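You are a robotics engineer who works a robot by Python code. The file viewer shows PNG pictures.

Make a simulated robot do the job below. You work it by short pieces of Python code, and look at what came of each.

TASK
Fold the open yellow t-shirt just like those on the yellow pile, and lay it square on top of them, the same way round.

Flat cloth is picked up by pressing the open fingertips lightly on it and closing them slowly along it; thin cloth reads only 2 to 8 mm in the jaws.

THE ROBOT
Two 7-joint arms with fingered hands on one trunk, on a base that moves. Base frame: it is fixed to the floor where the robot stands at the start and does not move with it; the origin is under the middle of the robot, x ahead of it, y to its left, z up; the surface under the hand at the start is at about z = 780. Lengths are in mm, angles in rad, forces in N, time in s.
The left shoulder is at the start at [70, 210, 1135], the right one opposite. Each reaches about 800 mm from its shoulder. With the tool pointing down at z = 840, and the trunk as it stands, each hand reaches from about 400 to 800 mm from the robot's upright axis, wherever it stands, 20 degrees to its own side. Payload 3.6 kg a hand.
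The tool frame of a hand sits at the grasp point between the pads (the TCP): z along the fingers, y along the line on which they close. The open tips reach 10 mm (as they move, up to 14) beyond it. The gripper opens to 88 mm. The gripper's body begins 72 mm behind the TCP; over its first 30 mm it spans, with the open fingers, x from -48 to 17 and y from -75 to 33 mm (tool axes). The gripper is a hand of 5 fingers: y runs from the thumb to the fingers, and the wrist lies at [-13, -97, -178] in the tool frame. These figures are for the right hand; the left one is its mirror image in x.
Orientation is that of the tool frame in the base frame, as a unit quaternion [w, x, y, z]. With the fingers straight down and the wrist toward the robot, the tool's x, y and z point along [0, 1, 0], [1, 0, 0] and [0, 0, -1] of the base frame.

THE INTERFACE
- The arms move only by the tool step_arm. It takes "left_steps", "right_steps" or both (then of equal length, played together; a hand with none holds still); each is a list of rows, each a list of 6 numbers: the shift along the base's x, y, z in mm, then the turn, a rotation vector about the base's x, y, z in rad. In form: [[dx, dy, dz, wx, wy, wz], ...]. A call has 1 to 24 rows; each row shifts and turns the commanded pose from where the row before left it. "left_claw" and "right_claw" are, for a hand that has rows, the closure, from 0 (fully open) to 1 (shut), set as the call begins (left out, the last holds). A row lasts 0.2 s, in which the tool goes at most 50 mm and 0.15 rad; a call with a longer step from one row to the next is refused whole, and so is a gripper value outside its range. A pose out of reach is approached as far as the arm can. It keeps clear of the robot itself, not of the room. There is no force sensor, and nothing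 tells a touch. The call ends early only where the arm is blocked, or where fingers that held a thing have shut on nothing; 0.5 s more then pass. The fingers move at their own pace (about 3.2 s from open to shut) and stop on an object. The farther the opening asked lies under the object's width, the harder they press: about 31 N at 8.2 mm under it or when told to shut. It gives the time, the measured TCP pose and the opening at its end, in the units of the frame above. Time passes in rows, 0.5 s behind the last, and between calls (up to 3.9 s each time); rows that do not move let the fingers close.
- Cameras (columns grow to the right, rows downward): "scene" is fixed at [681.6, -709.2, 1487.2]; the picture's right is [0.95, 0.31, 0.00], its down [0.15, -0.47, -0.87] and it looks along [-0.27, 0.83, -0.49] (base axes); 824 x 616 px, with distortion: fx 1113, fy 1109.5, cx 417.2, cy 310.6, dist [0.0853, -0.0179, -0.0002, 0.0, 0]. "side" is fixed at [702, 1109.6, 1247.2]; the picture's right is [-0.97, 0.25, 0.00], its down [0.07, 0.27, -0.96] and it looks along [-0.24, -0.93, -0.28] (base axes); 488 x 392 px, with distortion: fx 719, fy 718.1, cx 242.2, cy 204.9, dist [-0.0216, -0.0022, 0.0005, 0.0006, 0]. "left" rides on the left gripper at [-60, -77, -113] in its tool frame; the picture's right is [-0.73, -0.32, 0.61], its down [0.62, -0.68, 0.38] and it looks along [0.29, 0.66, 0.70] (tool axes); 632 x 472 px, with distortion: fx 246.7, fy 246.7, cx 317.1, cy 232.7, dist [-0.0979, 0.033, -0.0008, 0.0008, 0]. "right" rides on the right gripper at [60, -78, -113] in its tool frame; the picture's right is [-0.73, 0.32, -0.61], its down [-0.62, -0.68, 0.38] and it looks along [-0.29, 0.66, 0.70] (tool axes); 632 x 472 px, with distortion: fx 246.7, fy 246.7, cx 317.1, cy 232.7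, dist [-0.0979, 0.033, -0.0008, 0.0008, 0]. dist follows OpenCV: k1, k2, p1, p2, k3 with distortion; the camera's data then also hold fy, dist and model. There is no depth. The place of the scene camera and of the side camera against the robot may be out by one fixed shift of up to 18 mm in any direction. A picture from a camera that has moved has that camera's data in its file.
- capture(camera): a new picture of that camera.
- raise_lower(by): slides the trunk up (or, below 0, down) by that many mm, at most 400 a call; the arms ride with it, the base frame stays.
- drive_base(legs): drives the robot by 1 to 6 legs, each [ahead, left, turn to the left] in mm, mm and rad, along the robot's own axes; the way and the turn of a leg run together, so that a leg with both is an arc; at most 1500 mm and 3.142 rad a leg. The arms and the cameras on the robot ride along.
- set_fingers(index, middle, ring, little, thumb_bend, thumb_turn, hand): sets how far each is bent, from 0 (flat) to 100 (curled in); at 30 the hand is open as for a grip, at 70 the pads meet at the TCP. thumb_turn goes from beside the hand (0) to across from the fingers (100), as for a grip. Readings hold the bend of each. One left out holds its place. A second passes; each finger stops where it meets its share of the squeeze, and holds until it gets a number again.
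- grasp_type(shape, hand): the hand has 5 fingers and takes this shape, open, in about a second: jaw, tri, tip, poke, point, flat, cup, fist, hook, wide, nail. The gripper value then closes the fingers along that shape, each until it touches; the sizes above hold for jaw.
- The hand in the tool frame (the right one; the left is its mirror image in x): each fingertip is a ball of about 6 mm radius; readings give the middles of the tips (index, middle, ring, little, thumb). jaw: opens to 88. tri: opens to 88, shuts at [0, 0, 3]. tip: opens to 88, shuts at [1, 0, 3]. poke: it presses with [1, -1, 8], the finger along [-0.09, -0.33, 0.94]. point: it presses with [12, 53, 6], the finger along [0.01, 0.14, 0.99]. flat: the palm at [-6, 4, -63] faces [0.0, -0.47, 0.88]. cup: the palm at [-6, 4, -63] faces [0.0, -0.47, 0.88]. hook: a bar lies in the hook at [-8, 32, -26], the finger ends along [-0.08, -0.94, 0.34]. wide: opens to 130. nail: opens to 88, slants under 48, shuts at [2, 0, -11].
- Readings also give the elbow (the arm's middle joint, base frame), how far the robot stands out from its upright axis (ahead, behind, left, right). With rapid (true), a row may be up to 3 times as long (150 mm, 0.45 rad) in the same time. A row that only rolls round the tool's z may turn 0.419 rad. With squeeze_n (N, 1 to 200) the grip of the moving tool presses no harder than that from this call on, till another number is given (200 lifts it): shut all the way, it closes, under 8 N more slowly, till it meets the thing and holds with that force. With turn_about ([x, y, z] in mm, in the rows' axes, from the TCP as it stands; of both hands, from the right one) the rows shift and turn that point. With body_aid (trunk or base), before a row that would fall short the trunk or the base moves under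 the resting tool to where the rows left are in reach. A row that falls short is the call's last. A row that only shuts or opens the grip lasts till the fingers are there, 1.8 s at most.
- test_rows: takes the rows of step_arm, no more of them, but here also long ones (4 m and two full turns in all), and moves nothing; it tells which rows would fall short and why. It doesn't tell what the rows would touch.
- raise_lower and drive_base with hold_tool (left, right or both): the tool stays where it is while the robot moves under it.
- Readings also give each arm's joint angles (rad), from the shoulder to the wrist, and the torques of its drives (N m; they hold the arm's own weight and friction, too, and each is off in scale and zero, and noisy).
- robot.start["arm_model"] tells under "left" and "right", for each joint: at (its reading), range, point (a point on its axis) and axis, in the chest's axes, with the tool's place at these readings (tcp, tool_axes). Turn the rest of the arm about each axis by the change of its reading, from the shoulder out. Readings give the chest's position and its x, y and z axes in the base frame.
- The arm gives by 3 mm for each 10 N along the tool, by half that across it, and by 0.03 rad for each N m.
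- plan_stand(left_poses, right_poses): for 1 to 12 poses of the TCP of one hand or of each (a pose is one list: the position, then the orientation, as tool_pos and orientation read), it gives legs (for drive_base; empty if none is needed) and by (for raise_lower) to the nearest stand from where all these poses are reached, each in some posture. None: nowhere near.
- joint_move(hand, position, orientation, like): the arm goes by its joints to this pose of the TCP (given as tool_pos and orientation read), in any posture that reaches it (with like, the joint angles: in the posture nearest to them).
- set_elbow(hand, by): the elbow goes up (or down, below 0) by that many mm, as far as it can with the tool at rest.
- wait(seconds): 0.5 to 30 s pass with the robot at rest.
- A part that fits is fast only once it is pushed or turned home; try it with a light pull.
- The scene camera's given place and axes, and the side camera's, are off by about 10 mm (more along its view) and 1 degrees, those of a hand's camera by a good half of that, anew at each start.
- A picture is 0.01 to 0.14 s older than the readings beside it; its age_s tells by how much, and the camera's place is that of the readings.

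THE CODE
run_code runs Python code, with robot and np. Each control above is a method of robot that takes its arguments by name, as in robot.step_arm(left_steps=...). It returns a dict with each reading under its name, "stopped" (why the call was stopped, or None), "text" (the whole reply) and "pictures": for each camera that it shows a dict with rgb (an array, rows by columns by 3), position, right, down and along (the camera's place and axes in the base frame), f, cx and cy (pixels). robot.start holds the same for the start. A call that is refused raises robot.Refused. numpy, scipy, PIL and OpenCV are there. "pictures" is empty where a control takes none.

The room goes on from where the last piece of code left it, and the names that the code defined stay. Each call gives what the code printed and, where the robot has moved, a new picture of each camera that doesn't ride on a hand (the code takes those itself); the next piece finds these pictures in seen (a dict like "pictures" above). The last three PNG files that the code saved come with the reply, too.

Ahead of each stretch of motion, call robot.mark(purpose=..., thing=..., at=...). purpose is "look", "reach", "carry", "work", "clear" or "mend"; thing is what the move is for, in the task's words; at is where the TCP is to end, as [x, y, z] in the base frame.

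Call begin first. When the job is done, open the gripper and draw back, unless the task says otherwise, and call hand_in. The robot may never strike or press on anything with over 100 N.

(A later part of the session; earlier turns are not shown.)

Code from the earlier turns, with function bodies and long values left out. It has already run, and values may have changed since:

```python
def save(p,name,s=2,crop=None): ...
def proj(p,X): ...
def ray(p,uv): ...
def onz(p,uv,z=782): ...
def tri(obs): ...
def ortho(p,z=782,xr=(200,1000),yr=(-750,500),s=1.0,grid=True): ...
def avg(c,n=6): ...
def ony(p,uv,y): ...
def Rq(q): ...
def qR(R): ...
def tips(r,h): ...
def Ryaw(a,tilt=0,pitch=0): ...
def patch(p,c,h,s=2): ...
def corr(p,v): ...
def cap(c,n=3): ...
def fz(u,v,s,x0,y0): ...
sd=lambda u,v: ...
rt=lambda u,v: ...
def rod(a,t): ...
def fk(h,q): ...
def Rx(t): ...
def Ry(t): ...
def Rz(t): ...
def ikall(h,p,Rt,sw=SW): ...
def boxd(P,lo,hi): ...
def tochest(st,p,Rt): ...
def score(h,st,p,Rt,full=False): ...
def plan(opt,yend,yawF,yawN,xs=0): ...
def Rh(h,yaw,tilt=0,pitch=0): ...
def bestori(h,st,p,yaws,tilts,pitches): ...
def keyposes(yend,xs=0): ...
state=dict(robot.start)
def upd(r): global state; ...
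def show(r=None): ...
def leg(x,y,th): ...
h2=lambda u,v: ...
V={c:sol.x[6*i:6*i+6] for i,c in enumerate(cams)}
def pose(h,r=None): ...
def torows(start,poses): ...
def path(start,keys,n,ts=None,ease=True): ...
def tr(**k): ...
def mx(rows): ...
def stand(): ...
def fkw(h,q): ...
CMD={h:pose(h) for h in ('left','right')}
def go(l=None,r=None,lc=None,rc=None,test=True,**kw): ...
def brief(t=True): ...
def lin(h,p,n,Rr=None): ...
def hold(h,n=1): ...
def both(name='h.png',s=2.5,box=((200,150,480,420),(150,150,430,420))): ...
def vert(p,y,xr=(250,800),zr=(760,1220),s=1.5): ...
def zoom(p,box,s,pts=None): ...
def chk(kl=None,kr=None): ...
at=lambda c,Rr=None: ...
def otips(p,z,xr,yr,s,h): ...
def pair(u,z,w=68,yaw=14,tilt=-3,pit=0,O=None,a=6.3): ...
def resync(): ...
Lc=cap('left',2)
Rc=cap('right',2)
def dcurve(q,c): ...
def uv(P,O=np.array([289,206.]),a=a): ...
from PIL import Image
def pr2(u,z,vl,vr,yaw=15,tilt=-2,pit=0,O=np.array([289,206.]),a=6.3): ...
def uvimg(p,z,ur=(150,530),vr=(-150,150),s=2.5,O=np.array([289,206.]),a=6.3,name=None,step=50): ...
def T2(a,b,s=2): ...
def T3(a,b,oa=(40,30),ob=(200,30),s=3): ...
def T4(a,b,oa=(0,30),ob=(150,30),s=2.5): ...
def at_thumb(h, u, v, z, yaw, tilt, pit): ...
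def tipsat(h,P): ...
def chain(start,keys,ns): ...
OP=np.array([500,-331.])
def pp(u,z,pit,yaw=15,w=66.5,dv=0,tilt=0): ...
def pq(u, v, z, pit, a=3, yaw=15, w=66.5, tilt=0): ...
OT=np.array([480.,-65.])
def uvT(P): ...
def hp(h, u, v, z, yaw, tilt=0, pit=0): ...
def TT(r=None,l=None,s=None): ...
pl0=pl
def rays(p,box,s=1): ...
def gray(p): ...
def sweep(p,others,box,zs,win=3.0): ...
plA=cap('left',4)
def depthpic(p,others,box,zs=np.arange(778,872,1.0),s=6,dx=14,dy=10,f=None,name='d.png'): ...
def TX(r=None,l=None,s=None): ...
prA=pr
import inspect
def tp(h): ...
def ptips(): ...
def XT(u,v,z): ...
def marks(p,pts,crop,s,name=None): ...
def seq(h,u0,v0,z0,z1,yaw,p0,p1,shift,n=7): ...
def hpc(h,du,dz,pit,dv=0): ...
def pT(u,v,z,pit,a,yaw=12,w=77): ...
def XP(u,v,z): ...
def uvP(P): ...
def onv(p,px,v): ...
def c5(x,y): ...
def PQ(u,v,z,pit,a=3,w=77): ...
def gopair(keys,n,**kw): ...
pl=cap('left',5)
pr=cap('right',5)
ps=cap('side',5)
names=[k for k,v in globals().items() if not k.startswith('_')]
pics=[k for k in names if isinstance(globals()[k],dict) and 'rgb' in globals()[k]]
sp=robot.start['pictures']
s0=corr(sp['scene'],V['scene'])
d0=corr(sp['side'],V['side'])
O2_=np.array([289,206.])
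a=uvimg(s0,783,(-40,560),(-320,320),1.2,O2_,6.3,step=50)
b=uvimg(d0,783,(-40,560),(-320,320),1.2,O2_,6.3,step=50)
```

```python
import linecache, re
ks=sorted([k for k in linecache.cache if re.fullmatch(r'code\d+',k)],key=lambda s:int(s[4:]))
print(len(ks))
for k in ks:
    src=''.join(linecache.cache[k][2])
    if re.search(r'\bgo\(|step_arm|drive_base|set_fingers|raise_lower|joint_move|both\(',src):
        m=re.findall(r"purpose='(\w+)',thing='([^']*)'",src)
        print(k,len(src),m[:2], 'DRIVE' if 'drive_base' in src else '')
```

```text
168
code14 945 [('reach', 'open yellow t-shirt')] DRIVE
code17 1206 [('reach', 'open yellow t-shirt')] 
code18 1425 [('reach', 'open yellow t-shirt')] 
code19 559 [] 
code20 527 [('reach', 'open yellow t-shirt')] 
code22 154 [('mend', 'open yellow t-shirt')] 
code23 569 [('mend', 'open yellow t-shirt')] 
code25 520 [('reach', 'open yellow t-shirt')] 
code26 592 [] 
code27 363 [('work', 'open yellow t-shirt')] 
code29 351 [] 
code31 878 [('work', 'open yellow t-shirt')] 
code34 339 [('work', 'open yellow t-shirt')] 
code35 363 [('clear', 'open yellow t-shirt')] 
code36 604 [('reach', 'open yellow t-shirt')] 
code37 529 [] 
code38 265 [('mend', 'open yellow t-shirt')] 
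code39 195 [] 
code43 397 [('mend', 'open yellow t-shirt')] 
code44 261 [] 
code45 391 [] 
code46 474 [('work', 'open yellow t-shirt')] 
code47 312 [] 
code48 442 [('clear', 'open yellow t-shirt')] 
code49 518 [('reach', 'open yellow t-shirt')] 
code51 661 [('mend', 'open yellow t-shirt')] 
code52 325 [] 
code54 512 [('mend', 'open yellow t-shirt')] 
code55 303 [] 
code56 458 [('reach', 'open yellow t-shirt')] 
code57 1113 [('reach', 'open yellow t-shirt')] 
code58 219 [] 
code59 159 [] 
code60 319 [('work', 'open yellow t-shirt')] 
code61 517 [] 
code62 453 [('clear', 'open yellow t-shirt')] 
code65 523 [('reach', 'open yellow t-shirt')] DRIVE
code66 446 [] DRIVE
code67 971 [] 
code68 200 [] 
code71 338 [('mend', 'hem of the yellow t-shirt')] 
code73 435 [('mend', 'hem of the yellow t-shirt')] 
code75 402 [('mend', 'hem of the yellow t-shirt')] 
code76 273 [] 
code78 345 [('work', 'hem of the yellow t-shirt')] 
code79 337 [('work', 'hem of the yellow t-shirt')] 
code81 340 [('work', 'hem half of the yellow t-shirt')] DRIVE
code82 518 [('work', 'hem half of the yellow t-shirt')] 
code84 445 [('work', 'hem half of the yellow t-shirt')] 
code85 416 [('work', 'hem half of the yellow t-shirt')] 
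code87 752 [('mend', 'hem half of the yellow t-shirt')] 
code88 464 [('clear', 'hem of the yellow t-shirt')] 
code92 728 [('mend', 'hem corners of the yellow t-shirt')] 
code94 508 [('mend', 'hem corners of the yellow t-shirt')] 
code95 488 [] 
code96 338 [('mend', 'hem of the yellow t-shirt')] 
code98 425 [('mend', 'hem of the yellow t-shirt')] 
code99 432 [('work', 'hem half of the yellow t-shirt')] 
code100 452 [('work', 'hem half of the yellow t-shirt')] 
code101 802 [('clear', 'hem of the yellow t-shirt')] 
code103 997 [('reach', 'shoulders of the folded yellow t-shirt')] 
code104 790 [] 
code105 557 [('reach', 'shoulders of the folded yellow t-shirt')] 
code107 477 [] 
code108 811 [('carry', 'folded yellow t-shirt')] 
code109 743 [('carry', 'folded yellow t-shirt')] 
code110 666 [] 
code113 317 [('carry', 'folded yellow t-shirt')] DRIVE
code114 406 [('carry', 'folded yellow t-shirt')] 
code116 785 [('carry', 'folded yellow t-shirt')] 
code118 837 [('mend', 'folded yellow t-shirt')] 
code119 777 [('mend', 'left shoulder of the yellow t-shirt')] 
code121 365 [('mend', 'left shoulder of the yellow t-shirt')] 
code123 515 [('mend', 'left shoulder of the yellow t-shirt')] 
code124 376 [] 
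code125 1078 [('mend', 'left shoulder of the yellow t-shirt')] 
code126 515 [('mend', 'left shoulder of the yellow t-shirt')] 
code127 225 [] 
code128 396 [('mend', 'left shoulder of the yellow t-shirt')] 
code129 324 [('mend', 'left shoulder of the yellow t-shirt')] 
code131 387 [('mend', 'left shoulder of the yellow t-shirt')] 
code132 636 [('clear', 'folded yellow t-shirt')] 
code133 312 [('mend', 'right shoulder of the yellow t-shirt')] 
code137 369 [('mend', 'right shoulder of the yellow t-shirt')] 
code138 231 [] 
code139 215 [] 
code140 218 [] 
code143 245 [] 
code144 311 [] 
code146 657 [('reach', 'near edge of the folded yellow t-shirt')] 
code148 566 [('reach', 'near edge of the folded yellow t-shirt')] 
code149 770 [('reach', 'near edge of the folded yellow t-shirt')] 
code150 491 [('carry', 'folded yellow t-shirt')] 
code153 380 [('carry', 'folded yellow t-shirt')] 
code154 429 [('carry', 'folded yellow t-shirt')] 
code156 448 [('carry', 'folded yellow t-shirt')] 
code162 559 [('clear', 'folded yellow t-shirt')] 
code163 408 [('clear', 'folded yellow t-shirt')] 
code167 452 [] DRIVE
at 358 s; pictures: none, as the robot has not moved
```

```python
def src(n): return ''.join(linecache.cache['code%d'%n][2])
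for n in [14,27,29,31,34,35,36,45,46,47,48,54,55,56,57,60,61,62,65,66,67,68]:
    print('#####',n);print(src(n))
```

```text
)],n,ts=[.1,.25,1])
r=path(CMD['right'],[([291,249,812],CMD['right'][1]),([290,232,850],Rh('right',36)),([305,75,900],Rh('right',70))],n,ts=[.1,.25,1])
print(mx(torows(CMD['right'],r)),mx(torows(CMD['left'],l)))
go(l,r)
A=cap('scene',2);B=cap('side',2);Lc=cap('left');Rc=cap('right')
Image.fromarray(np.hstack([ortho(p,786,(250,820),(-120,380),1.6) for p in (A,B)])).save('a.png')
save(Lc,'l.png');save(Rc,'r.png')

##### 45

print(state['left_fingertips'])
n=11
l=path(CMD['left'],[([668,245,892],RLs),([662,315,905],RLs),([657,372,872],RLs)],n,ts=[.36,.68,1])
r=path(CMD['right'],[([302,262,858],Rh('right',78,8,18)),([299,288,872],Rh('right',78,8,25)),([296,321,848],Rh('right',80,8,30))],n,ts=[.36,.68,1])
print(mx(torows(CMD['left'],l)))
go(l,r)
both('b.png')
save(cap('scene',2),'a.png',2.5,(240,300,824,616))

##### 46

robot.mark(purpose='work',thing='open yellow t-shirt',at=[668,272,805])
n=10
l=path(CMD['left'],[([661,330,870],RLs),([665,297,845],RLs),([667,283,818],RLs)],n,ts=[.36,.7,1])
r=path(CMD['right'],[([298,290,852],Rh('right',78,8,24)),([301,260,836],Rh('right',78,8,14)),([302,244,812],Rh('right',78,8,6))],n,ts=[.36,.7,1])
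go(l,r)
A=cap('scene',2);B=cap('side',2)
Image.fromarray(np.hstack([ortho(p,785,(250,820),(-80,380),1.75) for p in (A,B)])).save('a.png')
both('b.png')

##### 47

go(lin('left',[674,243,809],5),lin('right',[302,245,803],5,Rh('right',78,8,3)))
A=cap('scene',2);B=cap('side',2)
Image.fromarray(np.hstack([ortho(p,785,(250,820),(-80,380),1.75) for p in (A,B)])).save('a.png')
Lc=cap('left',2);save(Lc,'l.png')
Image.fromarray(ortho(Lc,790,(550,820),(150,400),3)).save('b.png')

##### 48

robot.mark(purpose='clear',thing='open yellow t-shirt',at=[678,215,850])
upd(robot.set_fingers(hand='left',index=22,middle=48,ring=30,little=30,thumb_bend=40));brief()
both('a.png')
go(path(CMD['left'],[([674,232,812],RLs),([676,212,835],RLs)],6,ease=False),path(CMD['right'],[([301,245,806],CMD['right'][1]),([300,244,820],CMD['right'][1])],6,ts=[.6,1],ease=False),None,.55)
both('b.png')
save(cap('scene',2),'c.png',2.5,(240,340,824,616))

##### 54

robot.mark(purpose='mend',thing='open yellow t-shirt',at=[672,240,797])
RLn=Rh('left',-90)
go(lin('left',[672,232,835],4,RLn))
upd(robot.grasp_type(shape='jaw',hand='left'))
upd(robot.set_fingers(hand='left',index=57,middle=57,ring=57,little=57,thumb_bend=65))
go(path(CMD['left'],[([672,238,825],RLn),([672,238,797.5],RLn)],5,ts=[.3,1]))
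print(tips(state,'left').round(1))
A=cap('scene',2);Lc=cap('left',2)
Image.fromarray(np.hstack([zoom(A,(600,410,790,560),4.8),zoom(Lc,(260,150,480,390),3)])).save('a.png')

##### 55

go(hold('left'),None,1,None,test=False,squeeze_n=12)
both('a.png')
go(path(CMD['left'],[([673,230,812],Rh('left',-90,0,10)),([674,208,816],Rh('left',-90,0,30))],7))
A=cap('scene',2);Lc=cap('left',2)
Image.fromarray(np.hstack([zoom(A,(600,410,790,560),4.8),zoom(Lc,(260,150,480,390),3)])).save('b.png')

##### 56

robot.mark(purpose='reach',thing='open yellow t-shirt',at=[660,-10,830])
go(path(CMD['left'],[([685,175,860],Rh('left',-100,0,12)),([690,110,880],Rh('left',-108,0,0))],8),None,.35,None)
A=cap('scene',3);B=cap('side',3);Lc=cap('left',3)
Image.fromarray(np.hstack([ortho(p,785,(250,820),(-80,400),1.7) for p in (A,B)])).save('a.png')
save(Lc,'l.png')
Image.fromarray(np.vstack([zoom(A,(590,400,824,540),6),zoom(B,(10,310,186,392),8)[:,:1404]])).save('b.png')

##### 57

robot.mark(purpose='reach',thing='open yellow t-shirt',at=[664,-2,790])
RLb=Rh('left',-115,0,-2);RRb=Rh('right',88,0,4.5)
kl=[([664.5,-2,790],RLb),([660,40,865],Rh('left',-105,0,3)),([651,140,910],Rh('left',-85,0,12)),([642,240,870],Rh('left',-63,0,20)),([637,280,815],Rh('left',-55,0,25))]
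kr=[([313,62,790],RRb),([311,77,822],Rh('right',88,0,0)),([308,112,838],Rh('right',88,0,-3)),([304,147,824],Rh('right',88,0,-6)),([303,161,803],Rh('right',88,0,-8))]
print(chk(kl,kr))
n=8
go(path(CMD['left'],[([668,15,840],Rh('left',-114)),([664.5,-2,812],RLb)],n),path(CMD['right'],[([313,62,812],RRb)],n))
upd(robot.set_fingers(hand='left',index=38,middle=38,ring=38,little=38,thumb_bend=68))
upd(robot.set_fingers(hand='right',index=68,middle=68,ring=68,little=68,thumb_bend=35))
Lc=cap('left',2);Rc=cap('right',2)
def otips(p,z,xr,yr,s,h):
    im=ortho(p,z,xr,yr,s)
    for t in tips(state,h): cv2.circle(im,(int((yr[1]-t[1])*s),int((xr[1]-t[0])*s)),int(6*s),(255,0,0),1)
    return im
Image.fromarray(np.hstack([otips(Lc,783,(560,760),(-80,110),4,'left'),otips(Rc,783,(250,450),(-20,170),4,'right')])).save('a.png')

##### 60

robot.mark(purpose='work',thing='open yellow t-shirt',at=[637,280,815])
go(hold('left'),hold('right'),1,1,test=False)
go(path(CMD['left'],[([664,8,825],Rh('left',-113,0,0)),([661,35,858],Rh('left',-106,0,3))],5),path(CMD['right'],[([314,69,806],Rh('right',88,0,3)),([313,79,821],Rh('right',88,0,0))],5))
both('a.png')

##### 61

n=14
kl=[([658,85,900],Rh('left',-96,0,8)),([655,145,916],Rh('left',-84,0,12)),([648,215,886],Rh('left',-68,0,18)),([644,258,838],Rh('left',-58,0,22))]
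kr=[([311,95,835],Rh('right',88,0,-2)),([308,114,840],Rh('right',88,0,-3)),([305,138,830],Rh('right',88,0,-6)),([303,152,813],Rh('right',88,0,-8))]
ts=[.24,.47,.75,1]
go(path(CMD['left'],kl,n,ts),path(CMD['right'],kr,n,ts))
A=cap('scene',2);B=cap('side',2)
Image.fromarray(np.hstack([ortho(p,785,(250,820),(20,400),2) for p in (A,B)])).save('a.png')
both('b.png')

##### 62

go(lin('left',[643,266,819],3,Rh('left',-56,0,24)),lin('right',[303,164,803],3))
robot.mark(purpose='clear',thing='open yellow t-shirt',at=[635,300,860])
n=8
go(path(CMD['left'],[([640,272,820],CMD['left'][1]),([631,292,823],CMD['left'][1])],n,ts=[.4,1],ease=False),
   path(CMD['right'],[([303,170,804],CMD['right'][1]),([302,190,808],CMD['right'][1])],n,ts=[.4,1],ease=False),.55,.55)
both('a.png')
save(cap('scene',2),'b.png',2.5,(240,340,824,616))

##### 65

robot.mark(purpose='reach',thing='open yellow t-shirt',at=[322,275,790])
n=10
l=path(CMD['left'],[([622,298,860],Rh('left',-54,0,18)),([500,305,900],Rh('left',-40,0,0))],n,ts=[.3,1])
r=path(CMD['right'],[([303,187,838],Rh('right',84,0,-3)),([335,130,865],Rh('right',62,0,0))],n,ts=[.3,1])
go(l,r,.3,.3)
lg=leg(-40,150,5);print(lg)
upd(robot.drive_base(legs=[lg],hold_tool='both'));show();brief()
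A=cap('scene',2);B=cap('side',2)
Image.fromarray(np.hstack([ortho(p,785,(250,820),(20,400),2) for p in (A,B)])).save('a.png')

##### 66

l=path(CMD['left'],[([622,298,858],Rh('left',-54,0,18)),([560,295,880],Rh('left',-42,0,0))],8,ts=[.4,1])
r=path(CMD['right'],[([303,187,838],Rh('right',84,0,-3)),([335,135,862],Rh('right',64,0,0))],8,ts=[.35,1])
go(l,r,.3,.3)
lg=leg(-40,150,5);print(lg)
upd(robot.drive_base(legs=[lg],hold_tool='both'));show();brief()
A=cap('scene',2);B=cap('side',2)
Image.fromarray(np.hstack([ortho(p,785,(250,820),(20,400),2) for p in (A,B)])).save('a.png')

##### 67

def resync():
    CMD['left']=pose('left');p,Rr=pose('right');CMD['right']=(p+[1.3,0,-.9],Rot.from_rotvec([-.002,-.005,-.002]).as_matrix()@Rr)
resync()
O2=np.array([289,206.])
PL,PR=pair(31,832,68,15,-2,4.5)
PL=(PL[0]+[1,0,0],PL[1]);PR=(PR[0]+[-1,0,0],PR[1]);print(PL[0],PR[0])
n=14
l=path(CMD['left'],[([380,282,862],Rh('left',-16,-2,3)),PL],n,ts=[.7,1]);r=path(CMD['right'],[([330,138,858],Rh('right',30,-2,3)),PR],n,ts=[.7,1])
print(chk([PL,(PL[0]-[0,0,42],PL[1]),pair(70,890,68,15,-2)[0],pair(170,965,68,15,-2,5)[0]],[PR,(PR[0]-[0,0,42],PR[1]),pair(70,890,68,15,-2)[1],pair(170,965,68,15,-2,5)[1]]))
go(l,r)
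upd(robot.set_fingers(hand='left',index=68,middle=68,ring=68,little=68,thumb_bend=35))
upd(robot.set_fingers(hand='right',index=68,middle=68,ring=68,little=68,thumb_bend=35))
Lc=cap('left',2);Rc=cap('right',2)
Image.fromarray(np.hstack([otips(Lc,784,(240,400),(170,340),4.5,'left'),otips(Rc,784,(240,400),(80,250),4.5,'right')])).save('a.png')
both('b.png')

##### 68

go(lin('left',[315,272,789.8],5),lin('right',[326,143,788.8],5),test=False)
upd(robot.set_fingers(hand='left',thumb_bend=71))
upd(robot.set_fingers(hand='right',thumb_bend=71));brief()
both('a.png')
at 358 s; pictures: none, as the robot has not moved
```

```python
O2_=np.array([289,206.])
kw=dict(ur=(-20,520),vr=(-160,160),s=1.7,O=O2_,a=6.3,step=50)
Image.fromarray(np.hstack([uvimg(Lc,792,**kw),uvimg(Rc,792,**kw)])).save('a.png')
kw=dict(ur=(-80,260),vr=(-170,170),s=1.6,O=OT,a=3,step=50)
Image.fromarray(np.hstack([uvimg(pl0,800,**kw),uvimg(plA,800,**kw),uvimg(prA,800,**kw)])).save('b.png')
for nm in ['A','B','L','Rr']:
    x=globals().get(nm); print(nm,type(x))
```

```text
A <class 'PIL.Image.Image'>
B <class 'PIL.Image.Image'>
L <class 'list'>
Rr <class 'list'>
at 358 s; pictures: a.png, b.png
```

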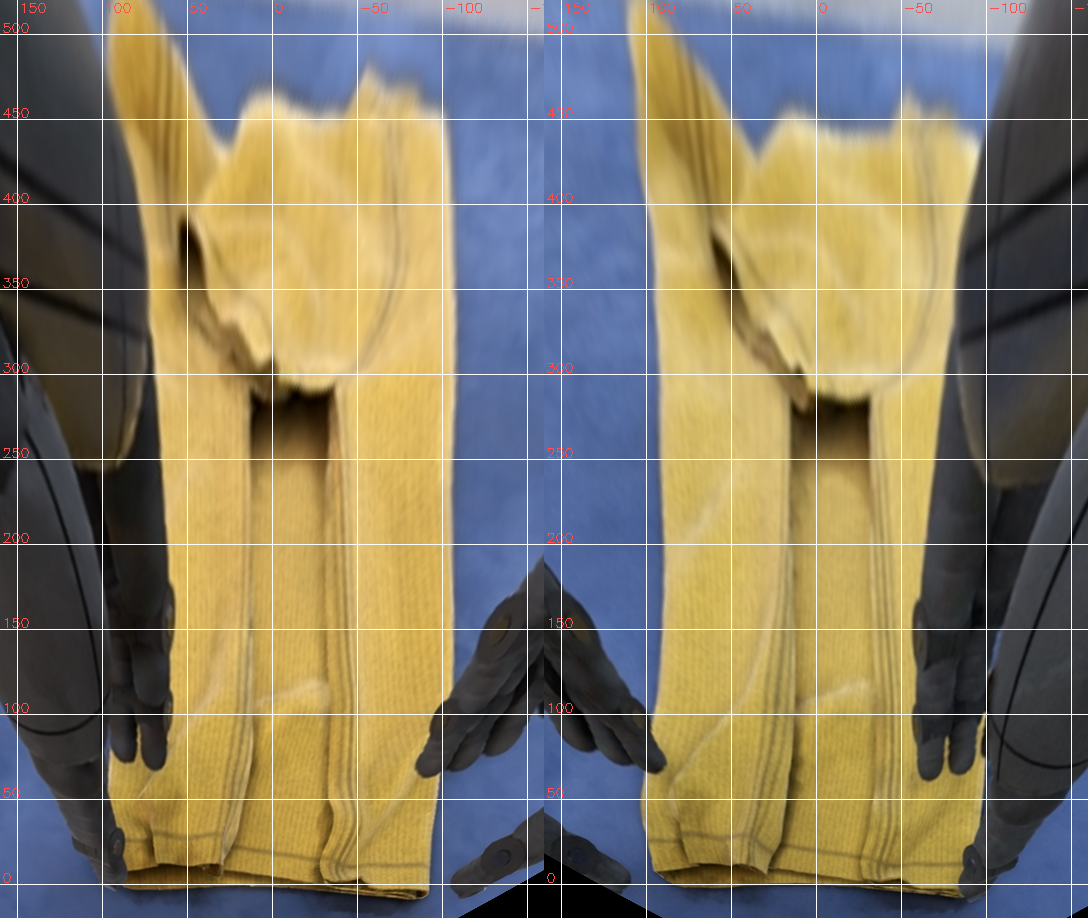

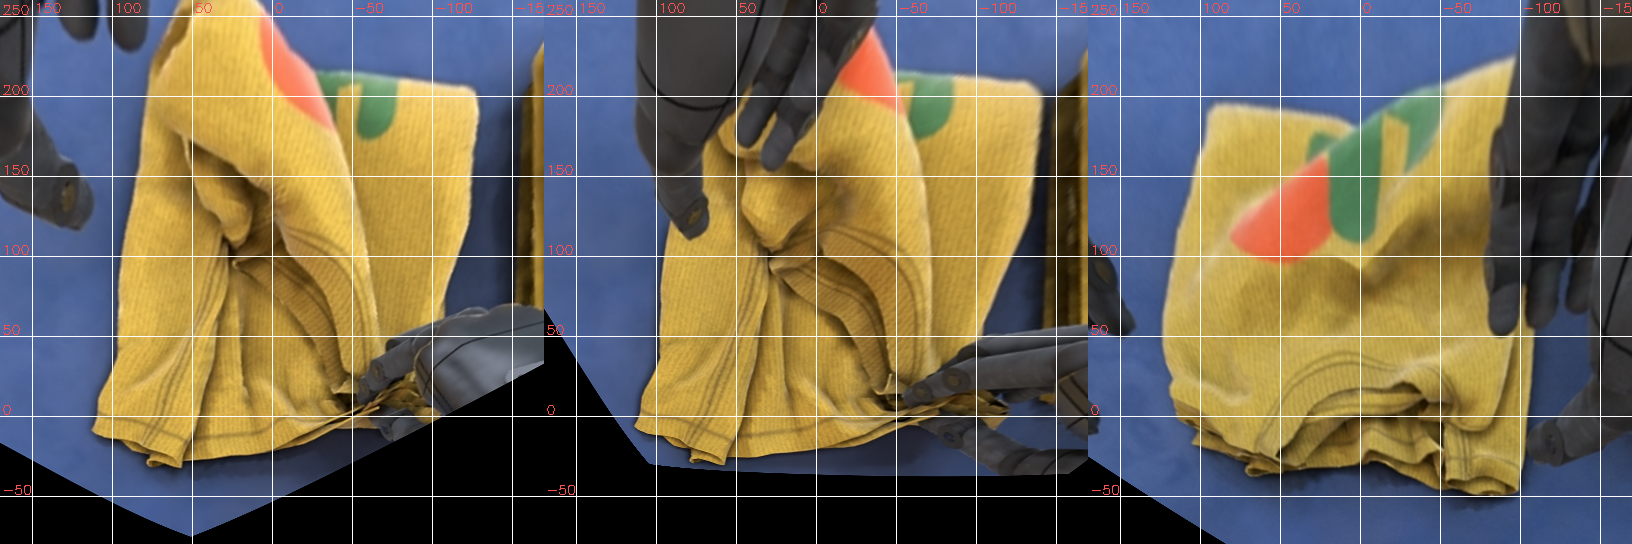

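```python
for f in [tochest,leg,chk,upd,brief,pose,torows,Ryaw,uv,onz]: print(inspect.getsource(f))
show()
print({k:v for k,v in state.items() if k not in('pictures','text') and 'finger' not in k})
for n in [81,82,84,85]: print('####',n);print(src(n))
```

```text
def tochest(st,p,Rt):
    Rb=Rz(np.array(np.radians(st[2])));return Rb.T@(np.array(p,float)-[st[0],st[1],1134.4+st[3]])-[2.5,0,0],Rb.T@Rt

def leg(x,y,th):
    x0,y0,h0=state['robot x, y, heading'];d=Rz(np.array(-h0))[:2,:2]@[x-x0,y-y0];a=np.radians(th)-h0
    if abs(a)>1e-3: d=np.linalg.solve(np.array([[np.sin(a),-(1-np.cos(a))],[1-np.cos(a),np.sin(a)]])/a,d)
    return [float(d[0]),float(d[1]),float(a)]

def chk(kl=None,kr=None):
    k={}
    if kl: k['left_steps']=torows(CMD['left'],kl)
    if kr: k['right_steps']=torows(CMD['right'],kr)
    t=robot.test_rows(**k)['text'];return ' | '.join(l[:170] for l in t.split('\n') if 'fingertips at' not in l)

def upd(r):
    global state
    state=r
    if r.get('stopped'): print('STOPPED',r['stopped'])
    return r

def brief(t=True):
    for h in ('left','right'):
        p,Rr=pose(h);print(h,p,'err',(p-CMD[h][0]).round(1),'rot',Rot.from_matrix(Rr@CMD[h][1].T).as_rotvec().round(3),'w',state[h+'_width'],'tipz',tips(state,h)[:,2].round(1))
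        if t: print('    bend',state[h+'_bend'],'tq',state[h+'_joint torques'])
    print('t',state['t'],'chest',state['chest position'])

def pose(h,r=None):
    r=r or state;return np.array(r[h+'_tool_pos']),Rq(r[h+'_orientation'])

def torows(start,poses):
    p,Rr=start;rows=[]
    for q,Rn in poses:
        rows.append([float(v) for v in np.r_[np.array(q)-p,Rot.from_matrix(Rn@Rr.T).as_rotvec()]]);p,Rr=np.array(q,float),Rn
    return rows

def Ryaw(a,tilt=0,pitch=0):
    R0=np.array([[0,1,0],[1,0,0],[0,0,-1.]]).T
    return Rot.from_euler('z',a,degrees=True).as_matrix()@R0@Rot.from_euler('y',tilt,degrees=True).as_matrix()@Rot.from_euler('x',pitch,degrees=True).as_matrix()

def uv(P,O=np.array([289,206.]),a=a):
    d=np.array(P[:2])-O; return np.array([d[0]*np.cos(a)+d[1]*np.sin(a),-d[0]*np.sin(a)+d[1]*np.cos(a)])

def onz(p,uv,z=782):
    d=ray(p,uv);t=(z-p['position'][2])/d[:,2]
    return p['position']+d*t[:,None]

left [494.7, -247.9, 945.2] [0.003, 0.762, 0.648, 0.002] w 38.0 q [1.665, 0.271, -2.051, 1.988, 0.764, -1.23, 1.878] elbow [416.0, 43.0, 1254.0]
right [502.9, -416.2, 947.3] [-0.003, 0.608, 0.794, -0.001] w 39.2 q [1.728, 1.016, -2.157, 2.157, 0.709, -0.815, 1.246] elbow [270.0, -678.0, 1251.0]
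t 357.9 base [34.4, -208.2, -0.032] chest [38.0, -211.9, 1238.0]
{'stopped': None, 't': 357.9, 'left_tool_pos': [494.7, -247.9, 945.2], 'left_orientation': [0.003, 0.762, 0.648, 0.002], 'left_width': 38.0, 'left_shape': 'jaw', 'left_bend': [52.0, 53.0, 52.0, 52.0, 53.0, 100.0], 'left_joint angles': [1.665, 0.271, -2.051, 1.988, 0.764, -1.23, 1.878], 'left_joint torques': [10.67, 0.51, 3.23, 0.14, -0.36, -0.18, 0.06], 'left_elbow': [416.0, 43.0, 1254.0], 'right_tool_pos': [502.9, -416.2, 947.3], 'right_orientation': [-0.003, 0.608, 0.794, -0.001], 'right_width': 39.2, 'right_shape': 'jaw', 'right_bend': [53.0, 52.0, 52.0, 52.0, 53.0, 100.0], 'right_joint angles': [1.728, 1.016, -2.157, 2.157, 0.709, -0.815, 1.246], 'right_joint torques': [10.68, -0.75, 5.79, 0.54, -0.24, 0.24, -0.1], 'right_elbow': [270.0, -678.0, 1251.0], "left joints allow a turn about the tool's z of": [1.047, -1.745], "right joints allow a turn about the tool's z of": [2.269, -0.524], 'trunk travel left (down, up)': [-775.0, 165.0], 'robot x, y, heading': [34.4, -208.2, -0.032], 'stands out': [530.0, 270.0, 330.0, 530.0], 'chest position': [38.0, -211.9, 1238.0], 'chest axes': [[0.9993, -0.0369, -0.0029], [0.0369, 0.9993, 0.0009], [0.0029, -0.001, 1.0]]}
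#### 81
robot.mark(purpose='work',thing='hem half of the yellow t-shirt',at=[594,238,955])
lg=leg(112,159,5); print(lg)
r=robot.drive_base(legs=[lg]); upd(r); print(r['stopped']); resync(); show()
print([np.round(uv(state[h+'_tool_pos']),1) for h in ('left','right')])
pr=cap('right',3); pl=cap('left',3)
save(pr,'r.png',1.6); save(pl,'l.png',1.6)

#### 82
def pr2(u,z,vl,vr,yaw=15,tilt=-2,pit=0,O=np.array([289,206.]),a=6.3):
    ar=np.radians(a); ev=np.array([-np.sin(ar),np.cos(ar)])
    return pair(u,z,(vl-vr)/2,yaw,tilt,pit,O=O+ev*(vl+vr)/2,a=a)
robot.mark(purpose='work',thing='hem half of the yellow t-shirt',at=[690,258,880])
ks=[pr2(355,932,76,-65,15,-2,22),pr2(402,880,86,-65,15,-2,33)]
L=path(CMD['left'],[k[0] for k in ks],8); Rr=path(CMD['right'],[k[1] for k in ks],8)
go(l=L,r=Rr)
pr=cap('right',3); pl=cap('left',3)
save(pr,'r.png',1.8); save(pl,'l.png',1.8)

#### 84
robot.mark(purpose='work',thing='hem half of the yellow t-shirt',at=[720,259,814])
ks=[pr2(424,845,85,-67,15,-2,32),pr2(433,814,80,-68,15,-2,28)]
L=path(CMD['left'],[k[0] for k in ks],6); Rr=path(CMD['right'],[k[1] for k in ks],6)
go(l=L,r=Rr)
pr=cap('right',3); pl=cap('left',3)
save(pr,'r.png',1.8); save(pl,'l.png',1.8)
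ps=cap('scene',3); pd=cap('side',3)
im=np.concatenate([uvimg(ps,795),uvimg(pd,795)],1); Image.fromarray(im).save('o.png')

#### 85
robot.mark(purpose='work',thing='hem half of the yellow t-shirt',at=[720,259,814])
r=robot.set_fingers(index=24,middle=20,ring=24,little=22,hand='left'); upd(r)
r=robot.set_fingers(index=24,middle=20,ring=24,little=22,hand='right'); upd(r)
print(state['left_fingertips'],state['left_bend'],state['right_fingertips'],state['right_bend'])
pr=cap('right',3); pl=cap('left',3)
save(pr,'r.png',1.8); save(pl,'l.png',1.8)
at 358 s; pictures: none, as the robot has not moved
```

```python
OS=np.array([285.,-55]); AS=2
def PS(u,v,z,pit,yaw=12,w=77,a=None):
    ar=np.radians(AS); C=OS+u*np.array([np.cos(ar),np.sin(ar)])+v*np.array([-np.sin(ar),np.cos(ar)])
    return pr2(0,z,w,-w,yaw,0,pit,O=C,a=AS if a is None else a)
def sc2(st,P): return (round(float(score('left',st,*P[0])),2),round(float(score('right',st,*P[1])),2))
dz=104
for st in [(-50,-110,0,dz),(-70,-90,0,dz),(-50,-70,0,dz),(-30,-110,0,dz)]:
    print(st)
    for nm,P in [('hang',PS(185,0,985,22)),('mid',PS(90,0,920,16)),('down',PS(25,0,800,10)),('down0',PS(25,0,795,0)),('top',PS(240,0,1020,15)),('far',PS(420,0,900,28)),('far2',PS(465,0,800,30))]:
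        print('   ',nm,sc2(st,P),end='')
    print()
for st in [(50,-200,-2,dz),(70,-190,0,dz),(90,-190,0,dz),(70,-170,0,dz),(70,-190,0,60)]:
    print(st)
    for nm,P in [('top',PS(245,0,1000,15)),('far',PS(465,0,800,15)),('grip',PS(450,0,793,-7)),('hang',PS(290,0,1060,22)),('pilefar',PQ(215,4,1065,22)),('pilenear',PQ(30,0,856,5))]:
        print('   ',nm,sc2(st,P),end='')
    print()
```

```text
(-50, -110, 0, 104)
    hang (0.31, 0.29)    mid (0.14, 0.14)    down (0.33, 0.35)    down0 (0.29, 0.19)    top (0.52, 0.46)    far (0.3, 0.03)    far2 (-1.0, -1.0)
(-70, -90, 0, 104)
    hang (0.37, 0.35)    mid (0.19, 0.16)    down (0.39, 0.38)    down0 (0.27, 0.24)    top (0.53, 0.51)    far (0.11, -1.0)    far2 (-1.0, -1.0)
(-50, -70, 0, 104)
    hang (0.29, 0.32)    mid (0.17, 0.17)    down (0.36, 0.41)    down0 (0.26, 0.24)    top (0.45, 0.49)    far (0.27, 0.12)    far2 (-1.0, -1.0)
(-30, -110, 0, 104)
    hang (0.24, 0.22)    mid (0.09, 0.14)    down (0.29, 0.36)    down0 (0.31, 0.2)    top (0.44, 0.43)    far (0.48, 0.21)    far2 (-1.0, -1.0)
(50, -200, -2, 104)
    top (0.17, 0.3)    far (0.26, -1.0)    grip (0.01, -1.0)    hang (0.24, 0.34)    pilefar (0.48, 0.81)    pilenear (0.29, 0.56)
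(70, -190, 0, 104)
    top (0.12, 0.27)    far (0.38, -1.0)    grip (0.13, -1.0)    hang (0.18, 0.33)    pilefar (0.45, 0.78)    pilenear (0.27, 0.47)
(90, -190, 0, 104)
    top (0.05, 0.26)    far (0.55, 0.01)    grip (0.31, -1.0)    hang (0.11, 0.27)    pilefar (0.42, 0.7)    pilenear (0.23, 0.41)
(70, -170, 0, 104)
    top (0.11, 0.28)    far (0.4, -1.0)    grip (0.14, -1.0)    hang (0.17, 0.3)    pilefar (0.42, 0.81)    pilenear (0.28, 0.48)
(70, -190, 0, 60)
    top (0.07, 0.31)    far (0.6, 0.05)    grip (0.31, -1.0)    hang (0.17, 0.32)    pilefar (0.44, 0.74)    pilenear (0.28, 0.37)
at 358 s; pictures: none, as the robot has not moved
```

```python
print(onz(ps,[(264,188),(12,200)],780))
import itertools,time
t0=time.time()
OS=np.array([285.,-70]); AS=0
res=[]
Ps=[PS(465,0,800,12),PS(450,0,793,-7,yaw=8,w=78),PS(320,0,1060,22),PQ(215,4,1065,22),PQ(30,0,856,5),PQ(100,0,960,15)]
for x,y,th,dz_ in itertools.product([70,100,130],[-110,-150,-190],[-5,0,5],[60,104]):
    st=(x,y,th,dz_); s=[min(sc2(st,P)) for P in Ps]; res.append((min(s),st,s))
res.sort(reverse=True)
for r in res[:10]: print(r)
print(time.time()-t0)
```

```text
[[ 199.75948695 -585.53592155  780.        ]
 [ 817.433351   -623.93236161  780.        ]]
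(0.22, (100, -190, 5, 60), [0.46, 0.29, 0.24, 0.39, 0.22, 0.23])
(0.21, (100, -150, 5, 60), [0.55, 0.41, 0.24, 0.33, 0.21, 0.24])
(0.2, (100, -150, 5, 104), [0.44, 0.22, 0.23, 0.33, 0.2, 0.25])
(0.18, (100, -110, 0, 104), [0.44, 0.2, 0.19, 0.32, 0.18, 0.23])
(0.18, (100, -110, 0, 60), [0.53, 0.38, 0.18, 0.31, 0.18, 0.23])
(0.16, (100, -110, 5, 104), [0.41, 0.19, 0.21, 0.27, 0.16, 0.18])
(0.16, (100, -150, 0, 60), [0.44, 0.26, 0.16, 0.37, 0.24, 0.26])
(0.14, (130, -150, 5, 104), [0.53, 0.47, 0.14, 0.32, 0.16, 0.2])
(0.14, (130, -190, 5, 104), [0.44, 0.36, 0.14, 0.37, 0.2, 0.19])
(0.14, (100, -110, 5, 60), [0.56, 0.37, 0.2, 0.27, 0.14, 0.2])
0.19774341583251953
at 358 s; pictures: none, as the robot has not moved
```

```python
OS=np.array([290.,-70]); AS=3
Ps={'pre':pq(0,-2,945,0,3,12,84),'grip':PQ(12,-2,852,9),'grip2':PQ(31,-2,852,15),'up':PQ(75,0,960,20),'hang':PQ(125,10,1065,22),'over':PS(200,0,1040,22),'touch':PS(165,0,975,21),'mid':PS(90,0,920,15),'down':PS(28,0,800,10),'down0':PS(28,0,795,0),'up2':PS(70,0,910,8),'top':PS(165,0,1010,12)}
for st in [(-50,-140,3,104),(-50,-160,3,104),(-60,-150,3,104),(-50,-120,3,104),(-50,-150,3,135)]:
    print(st,{k:min(sc2(st,P)) for k,P in Ps.items()})
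Ps={'top':PS(315,0,1010,12),'far':PS(465,0,800,5),'far-10':PS(470,0,800,-10),'grip':PS(450,0,793,-7,yaw=8,w=78),'hang':PS(320,0,1060,22),'pf':PQ(215,4,1065,22),'pn':PQ(30,0,856,5),'pm':PQ(100,0,960,15)}
for st in [(100,-132,3,104),(100,-152,3,104),(110,-142,3,104),(100,-140,3,70)]:
    print(st,{k:min(sc2(st,P)) for k,P in Ps.items()})
```

```text
(-50, -140, 3, 104) {'pre': 0.31, 'grip': 0.22, 'grip2': 0.21, 'up': 0.29, 'hang': 0.32, 'over': 0.32, 'touch': 0.23, 'mid': 0.12, 'down': 0.34, 'down0': 0.19, 'up2': 0.16, 'top': 0.31}
(-50, -160, 3, 104) {'pre': 0.34, 'grip': 0.27, 'grip2': 0.26, 'up': 0.34, 'hang': 0.37, 'over': 0.34, 'touch': 0.24, 'mid': 0.11, 'down': 0.3, 'down0': 0.17, 'up2': 0.16, 'top': 0.31}
(-60, -150, 3, 104) {'pre': 0.32, 'grip': 0.24, 'grip2': 0.23, 'up': 0.31, 'hang': 0.33, 'over': 0.34, 'touch': 0.25, 'mid': 0.14, 'down': 0.32, 'down0': 0.21, 'up2': 0.19, 'top': 0.35}
(-50, -120, 3, 104) {'pre': 0.27, 'grip': 0.17, 'grip2': 0.16, 'up': 0.25, 'hang': 0.27, 'over': 0.34, 'touch': 0.25, 'mid': 0.14, 'down': 0.37, 'down0': 0.22, 'up2': 0.16, 'top': 0.32}
(-50, -150, 3, 135) {'pre': 0.31, 'grip': 0.2, 'grip2': 0.19, 'up': 0.29, 'hang': 0.34, 'over': 0.32, 'touch': 0.21, 'mid': 0.19, 'down': 0.38, 'down0': 0.26, 'up2': 0.15, 'top': 0.32}
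(100, -132, 3, 104) {'top': 0.31, 'far': 0.24, 'far-10': -1.0, 'grip': 0.1, 'hang': 0.22, 'pf': 0.33, 'pn': 0.19, 'pm': 0.24}
(100, -152, 3, 104) {'top': 0.31, 'far': 0.18, 'far-10': -1.0, 'grip': 0.03, 'hang': 0.22, 'pf': 0.35, 'pn': 0.23, 'pm': 0.25}
(110, -142, 3, 104) {'top': 0.27, 'far': 0.29, 'far-10': -1.0, 'grip': 0.15, 'hang': 0.18, 'pf': 0.33, 'pn': 0.2, 'pm': 0.22}
(100, -140, 3, 70) {'top': 0.29, 'far': 0.37, 'far-10': -0.02, 'grip': 0.21, 'hang': 0.2, 'pf': 0.34, 'pn': 0.21, 'pm': 0.25}
at 358 s; pictures: none, as the robot has not moved
```

```python
robot.mark(purpose='mend',thing='folded yellow t-shirt (side folds unrolled)',at=np.round(PQ(12,-2,852,9)[0][0]).tolist())
lg=leg(-50,-145,3);print(lg)
upd(robot.drive_base(legs=[lg],hold_tool='both'));resync();show()
print([np.round(np.r_[uvP(CMD[h][0]),CMD[h][0][2]],1) for h in ('left','right')])
kl=[pq(8,-1,885,7,3,12,79)[0],pq(12,-1,852,9,3,12,79)[0]];kr=[pq(6,-1,885,7,3,12,79)[1],pq(8,-1,851,9,3,12,79)[1]]
print(chk(kl,kr))
```

```text
[-83.77710554220894, 64.07489536590276, 0.08435987755982989]
left [494.9, -248.9, 944.9] [0.0, 0.76, 0.649, 0.002] w 38.0 q [1.587, -0.049, -1.976, 1.4, 0.946, -1.051, 1.55] elbow [317.0, 39.0, 1234.0]
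right [503.3, -417.0, 946.3] [-0.002, 0.607, 0.794, -0.001] w 39.2 q [1.801, 1.101, -2.239, 1.84, 1.009, -0.583, 0.867] elbow [202.0, -609.0, 1260.0]
t 360.8 base [-48.6, -146.7, 0.046] chest [-45.5, -149.1, 1240.6]
[array([-8.000e-01,  8.230e+01,  9.449e+02]), array([ 1.000e-01, -8.610e+01,  9.454e+02])]
every row is in reach
at 361 s; pictures: scene, side
```

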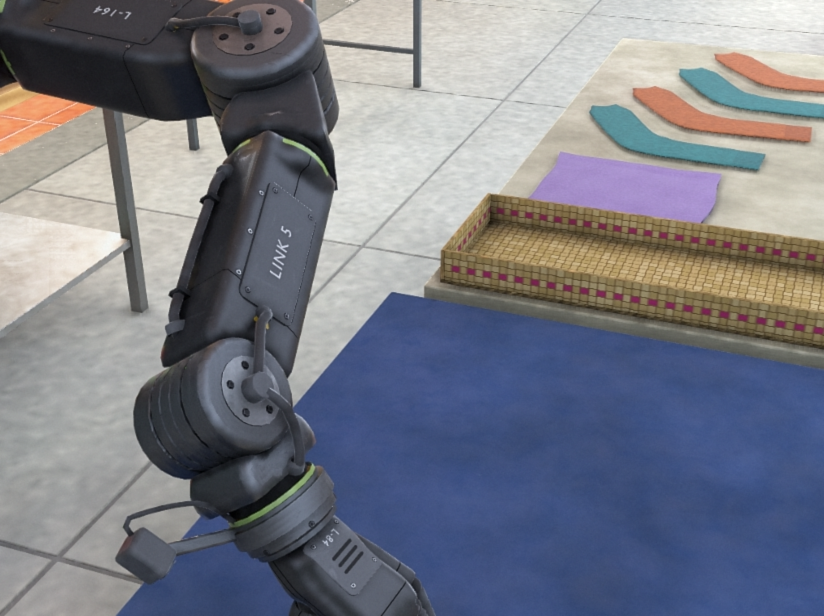

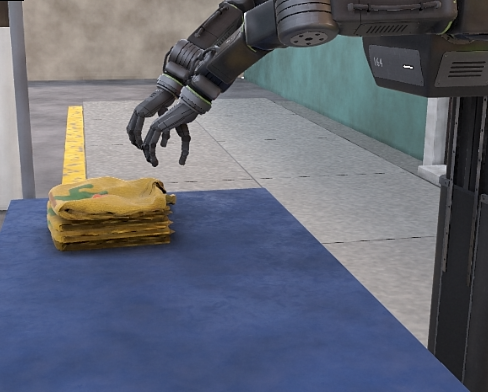

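```python
def hP(h,u,v,z,yaw=12,pit=0,tilt=0): return pr2(u,z,v,v,yaw,tilt,pit,O=OP,a=3)[0 if h=='left' else 1]
def ptipsF(f):
    for h in ['left','right']: print(h,[(round(float(f(t)[0]),1),round(float(f(t)[1]),1),round(float(t[2]),1)) for t in tips(state,h)])
kl=[hP('left',12,80,890,12,7),hP('left',17,79,855,12,9)];kr=[hP('right',8,-81,890,12,7),hP('right',11,-81,854,12,9)]
robot.mark(purpose='mend',thing='near edge of the folded yellow t-shirt',at=np.round(kl[-1][0]).tolist())
go(l=path(CMD['left'],kl,9),r=path(CMD['right'],kr,9),lc=0.48,rc=0.45)
ptipsF(uvP)
pl=cap('left');pr=cap('right')
a=marks(pl,[],(250,170,450,350),4);b=marks(pr,[],(0,0,200,180),4)
Image.fromarray(np.hstack([a,b])).save('a.png')
a=marks(pl,[],(430,0,630,180),4);b=marks(pr,[],(180,200,380,380),4)
Image.fromarray(np.hstack([a,b])).save('b.png')
```

```text
left [ 512.7 -250.9  855.7] err [-0.1  0.3  0.7] rot [ 0.004 -0.002 -0.   ] w 45.0 tipz [855.9 856.  860.6 870.3 847.6]
    bend [49.0, 50.0, 50.0, 49.0, 49.0, 100.0] tq [10.66, -1.26, 2.52, 1.11, -0.27, 0.07, 0.11]
right [ 513.2 -410.9  856.3] err [-2.   0.4  2.3] rot [-0.003  0.001  0.004] w 48.5 tipz [857.1 857.6 861.1 871.7 849.2]
    bend [48.0, 48.0, 48.0, 48.0, 49.0, 100.0] tq [10.68, 1.99, 5.12, 1.31, -0.14, -0.02, -0.01]
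t 364.1 chest [-46.6, -148.5, 1240.8]
left [(44.4, 67.9, 855.9), (46.9, 82.2, 856.0), (49.0, 96.5, 860.6), (52.5, 109.0, 870.3), (-9.9, 85.2, 847.6)]
right [(37.4, -68.6, 857.1), (39.9, -82.7, 857.6), (43.9, -96.2, 861.1), (45.7, -109.1, 871.7), (-21.0, -87.0, 849.2)]
at 364 s; pictures: scene, side, a.png, b.png
```

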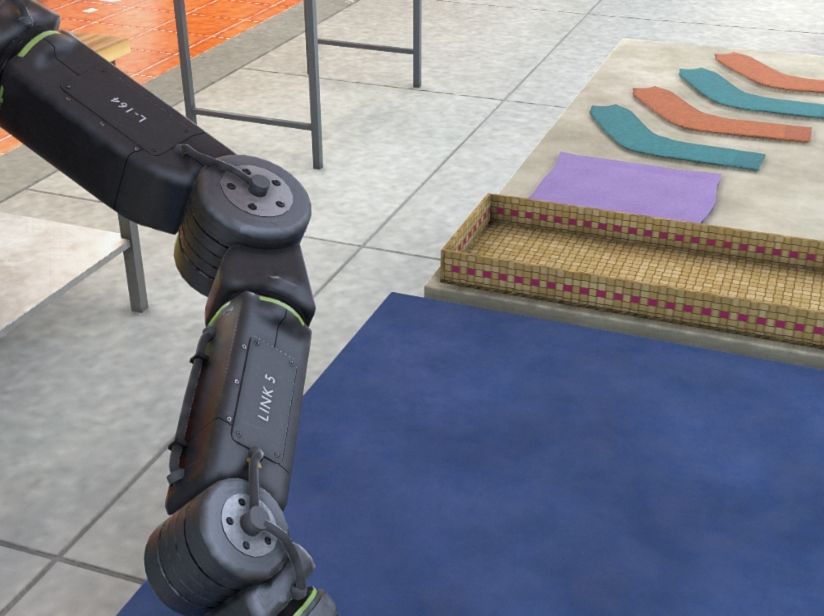

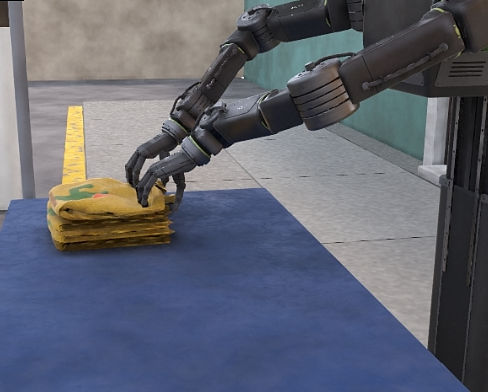

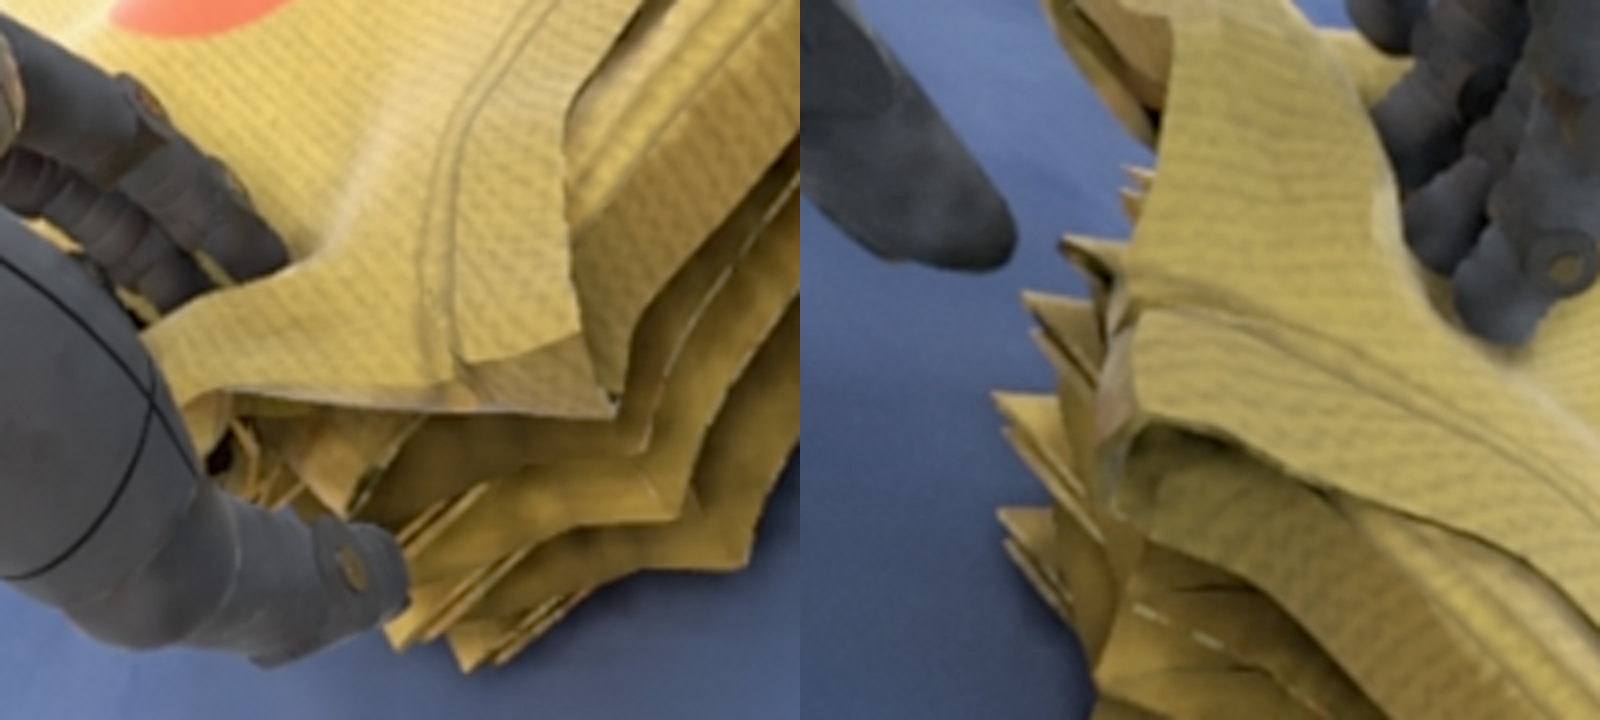

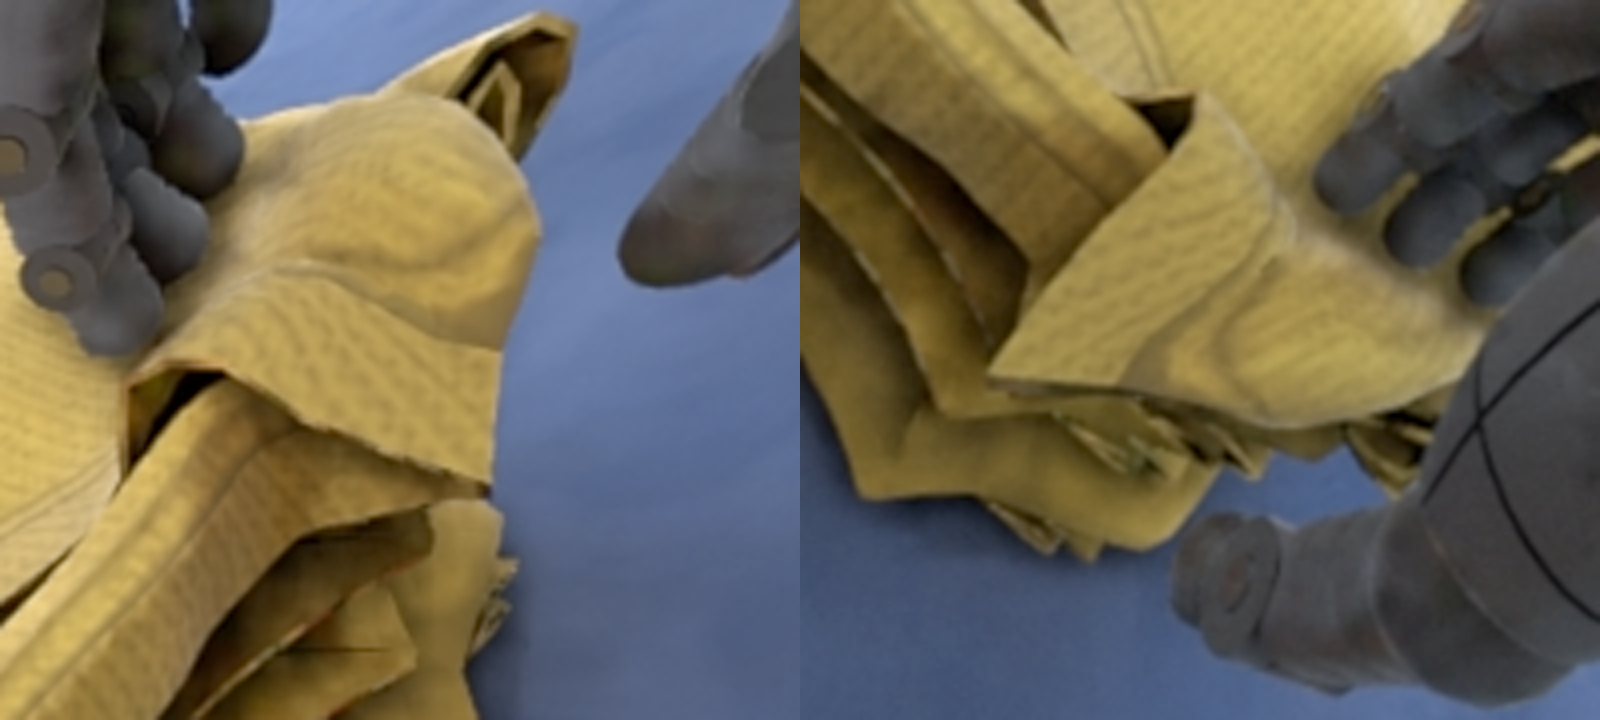

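```python
def seqP(h,u0,v0,z0,z1,yaw,p0,p1,shift,n=8,fn=None):
    fn=fn or hP; ang=np.radians(-yaw if h=='left' else yaw); out=[]
    for k in range(1,n+1):
        s=shift*k/n
        out.append(fn(h,u0+s*np.cos(ang),v0+s*np.sin(ang),z0+(z1-z0)*min(1,2*k/n),yaw,p0+(p1-p0)*(k/n)**1.5))
    return out+[out[-1]]*2
Ls=seqP('left',17,79,854,852,12,9,14,22);Rs=seqP('right',11,-81,853,851,12,9,14,27)
robot.mark(purpose='mend',thing='near edge of the folded yellow t-shirt',at=np.round(Ls[-1][0]).tolist())
go(l=Ls,r=Rs,lc=1,rc=1)
ptipsF(uvP)
pl=cap('left');pr=cap('right')
a=marks(pl,[],(250,170,450,350),4);b=marks(pr,[],(0,0,200,180),4)
Image.fromarray(np.hstack([a,b])).save('a.png')
a=marks(pl,[],(430,0,630,180),4);b=marks(pr,[],(180,200,380,380),4)
Image.fromarray(np.hstack([a,b])).save('b.png')
```

```text
left [ 534.1 -254.1  855.8] err [-0.5  0.6  3.8] rot [ 0.005 -0.001 -0.003] w 0.0 tipz [854.1 853.9 855.6 865.7 850.2]
    bend [71.0, 72.0, 72.0, 72.0, 63.0, 100.0] tq [8.11, -0.7, 0.97, 1.35, 0.36, -0.17, 0.06]
right [ 539.6 -403.3  857.1] err [-1.7  1.   6.1] rot [0.001 0.001 0.006] w 0.0 tipz [854.3 856.5 856.  866.5 849.7]
    bend [70.0, 71.0, 71.0, 72.0, 69.0, 100.0] tq [5.67, 1.57, 1.22, 0.65, 0.33, -0.04, 0.0]
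t 366.8 chest [-48.2, -148.0, 1240.4]
left [(36.8, 69.4, 854.1), (39.3, 83.7, 853.9), (41.2, 98.7, 855.6), (43.4, 111.0, 865.7), (25.2, 77.3, 850.2)]
right [(36.0, -67.3, 854.3), (41.8, -81.8, 856.5), (41.6, -96.3, 856.0), (41.0, -109.8, 866.5), (23.8, -75.4, 849.7)]
at 367 s; pictures: scene, side, a.png, b.png
```

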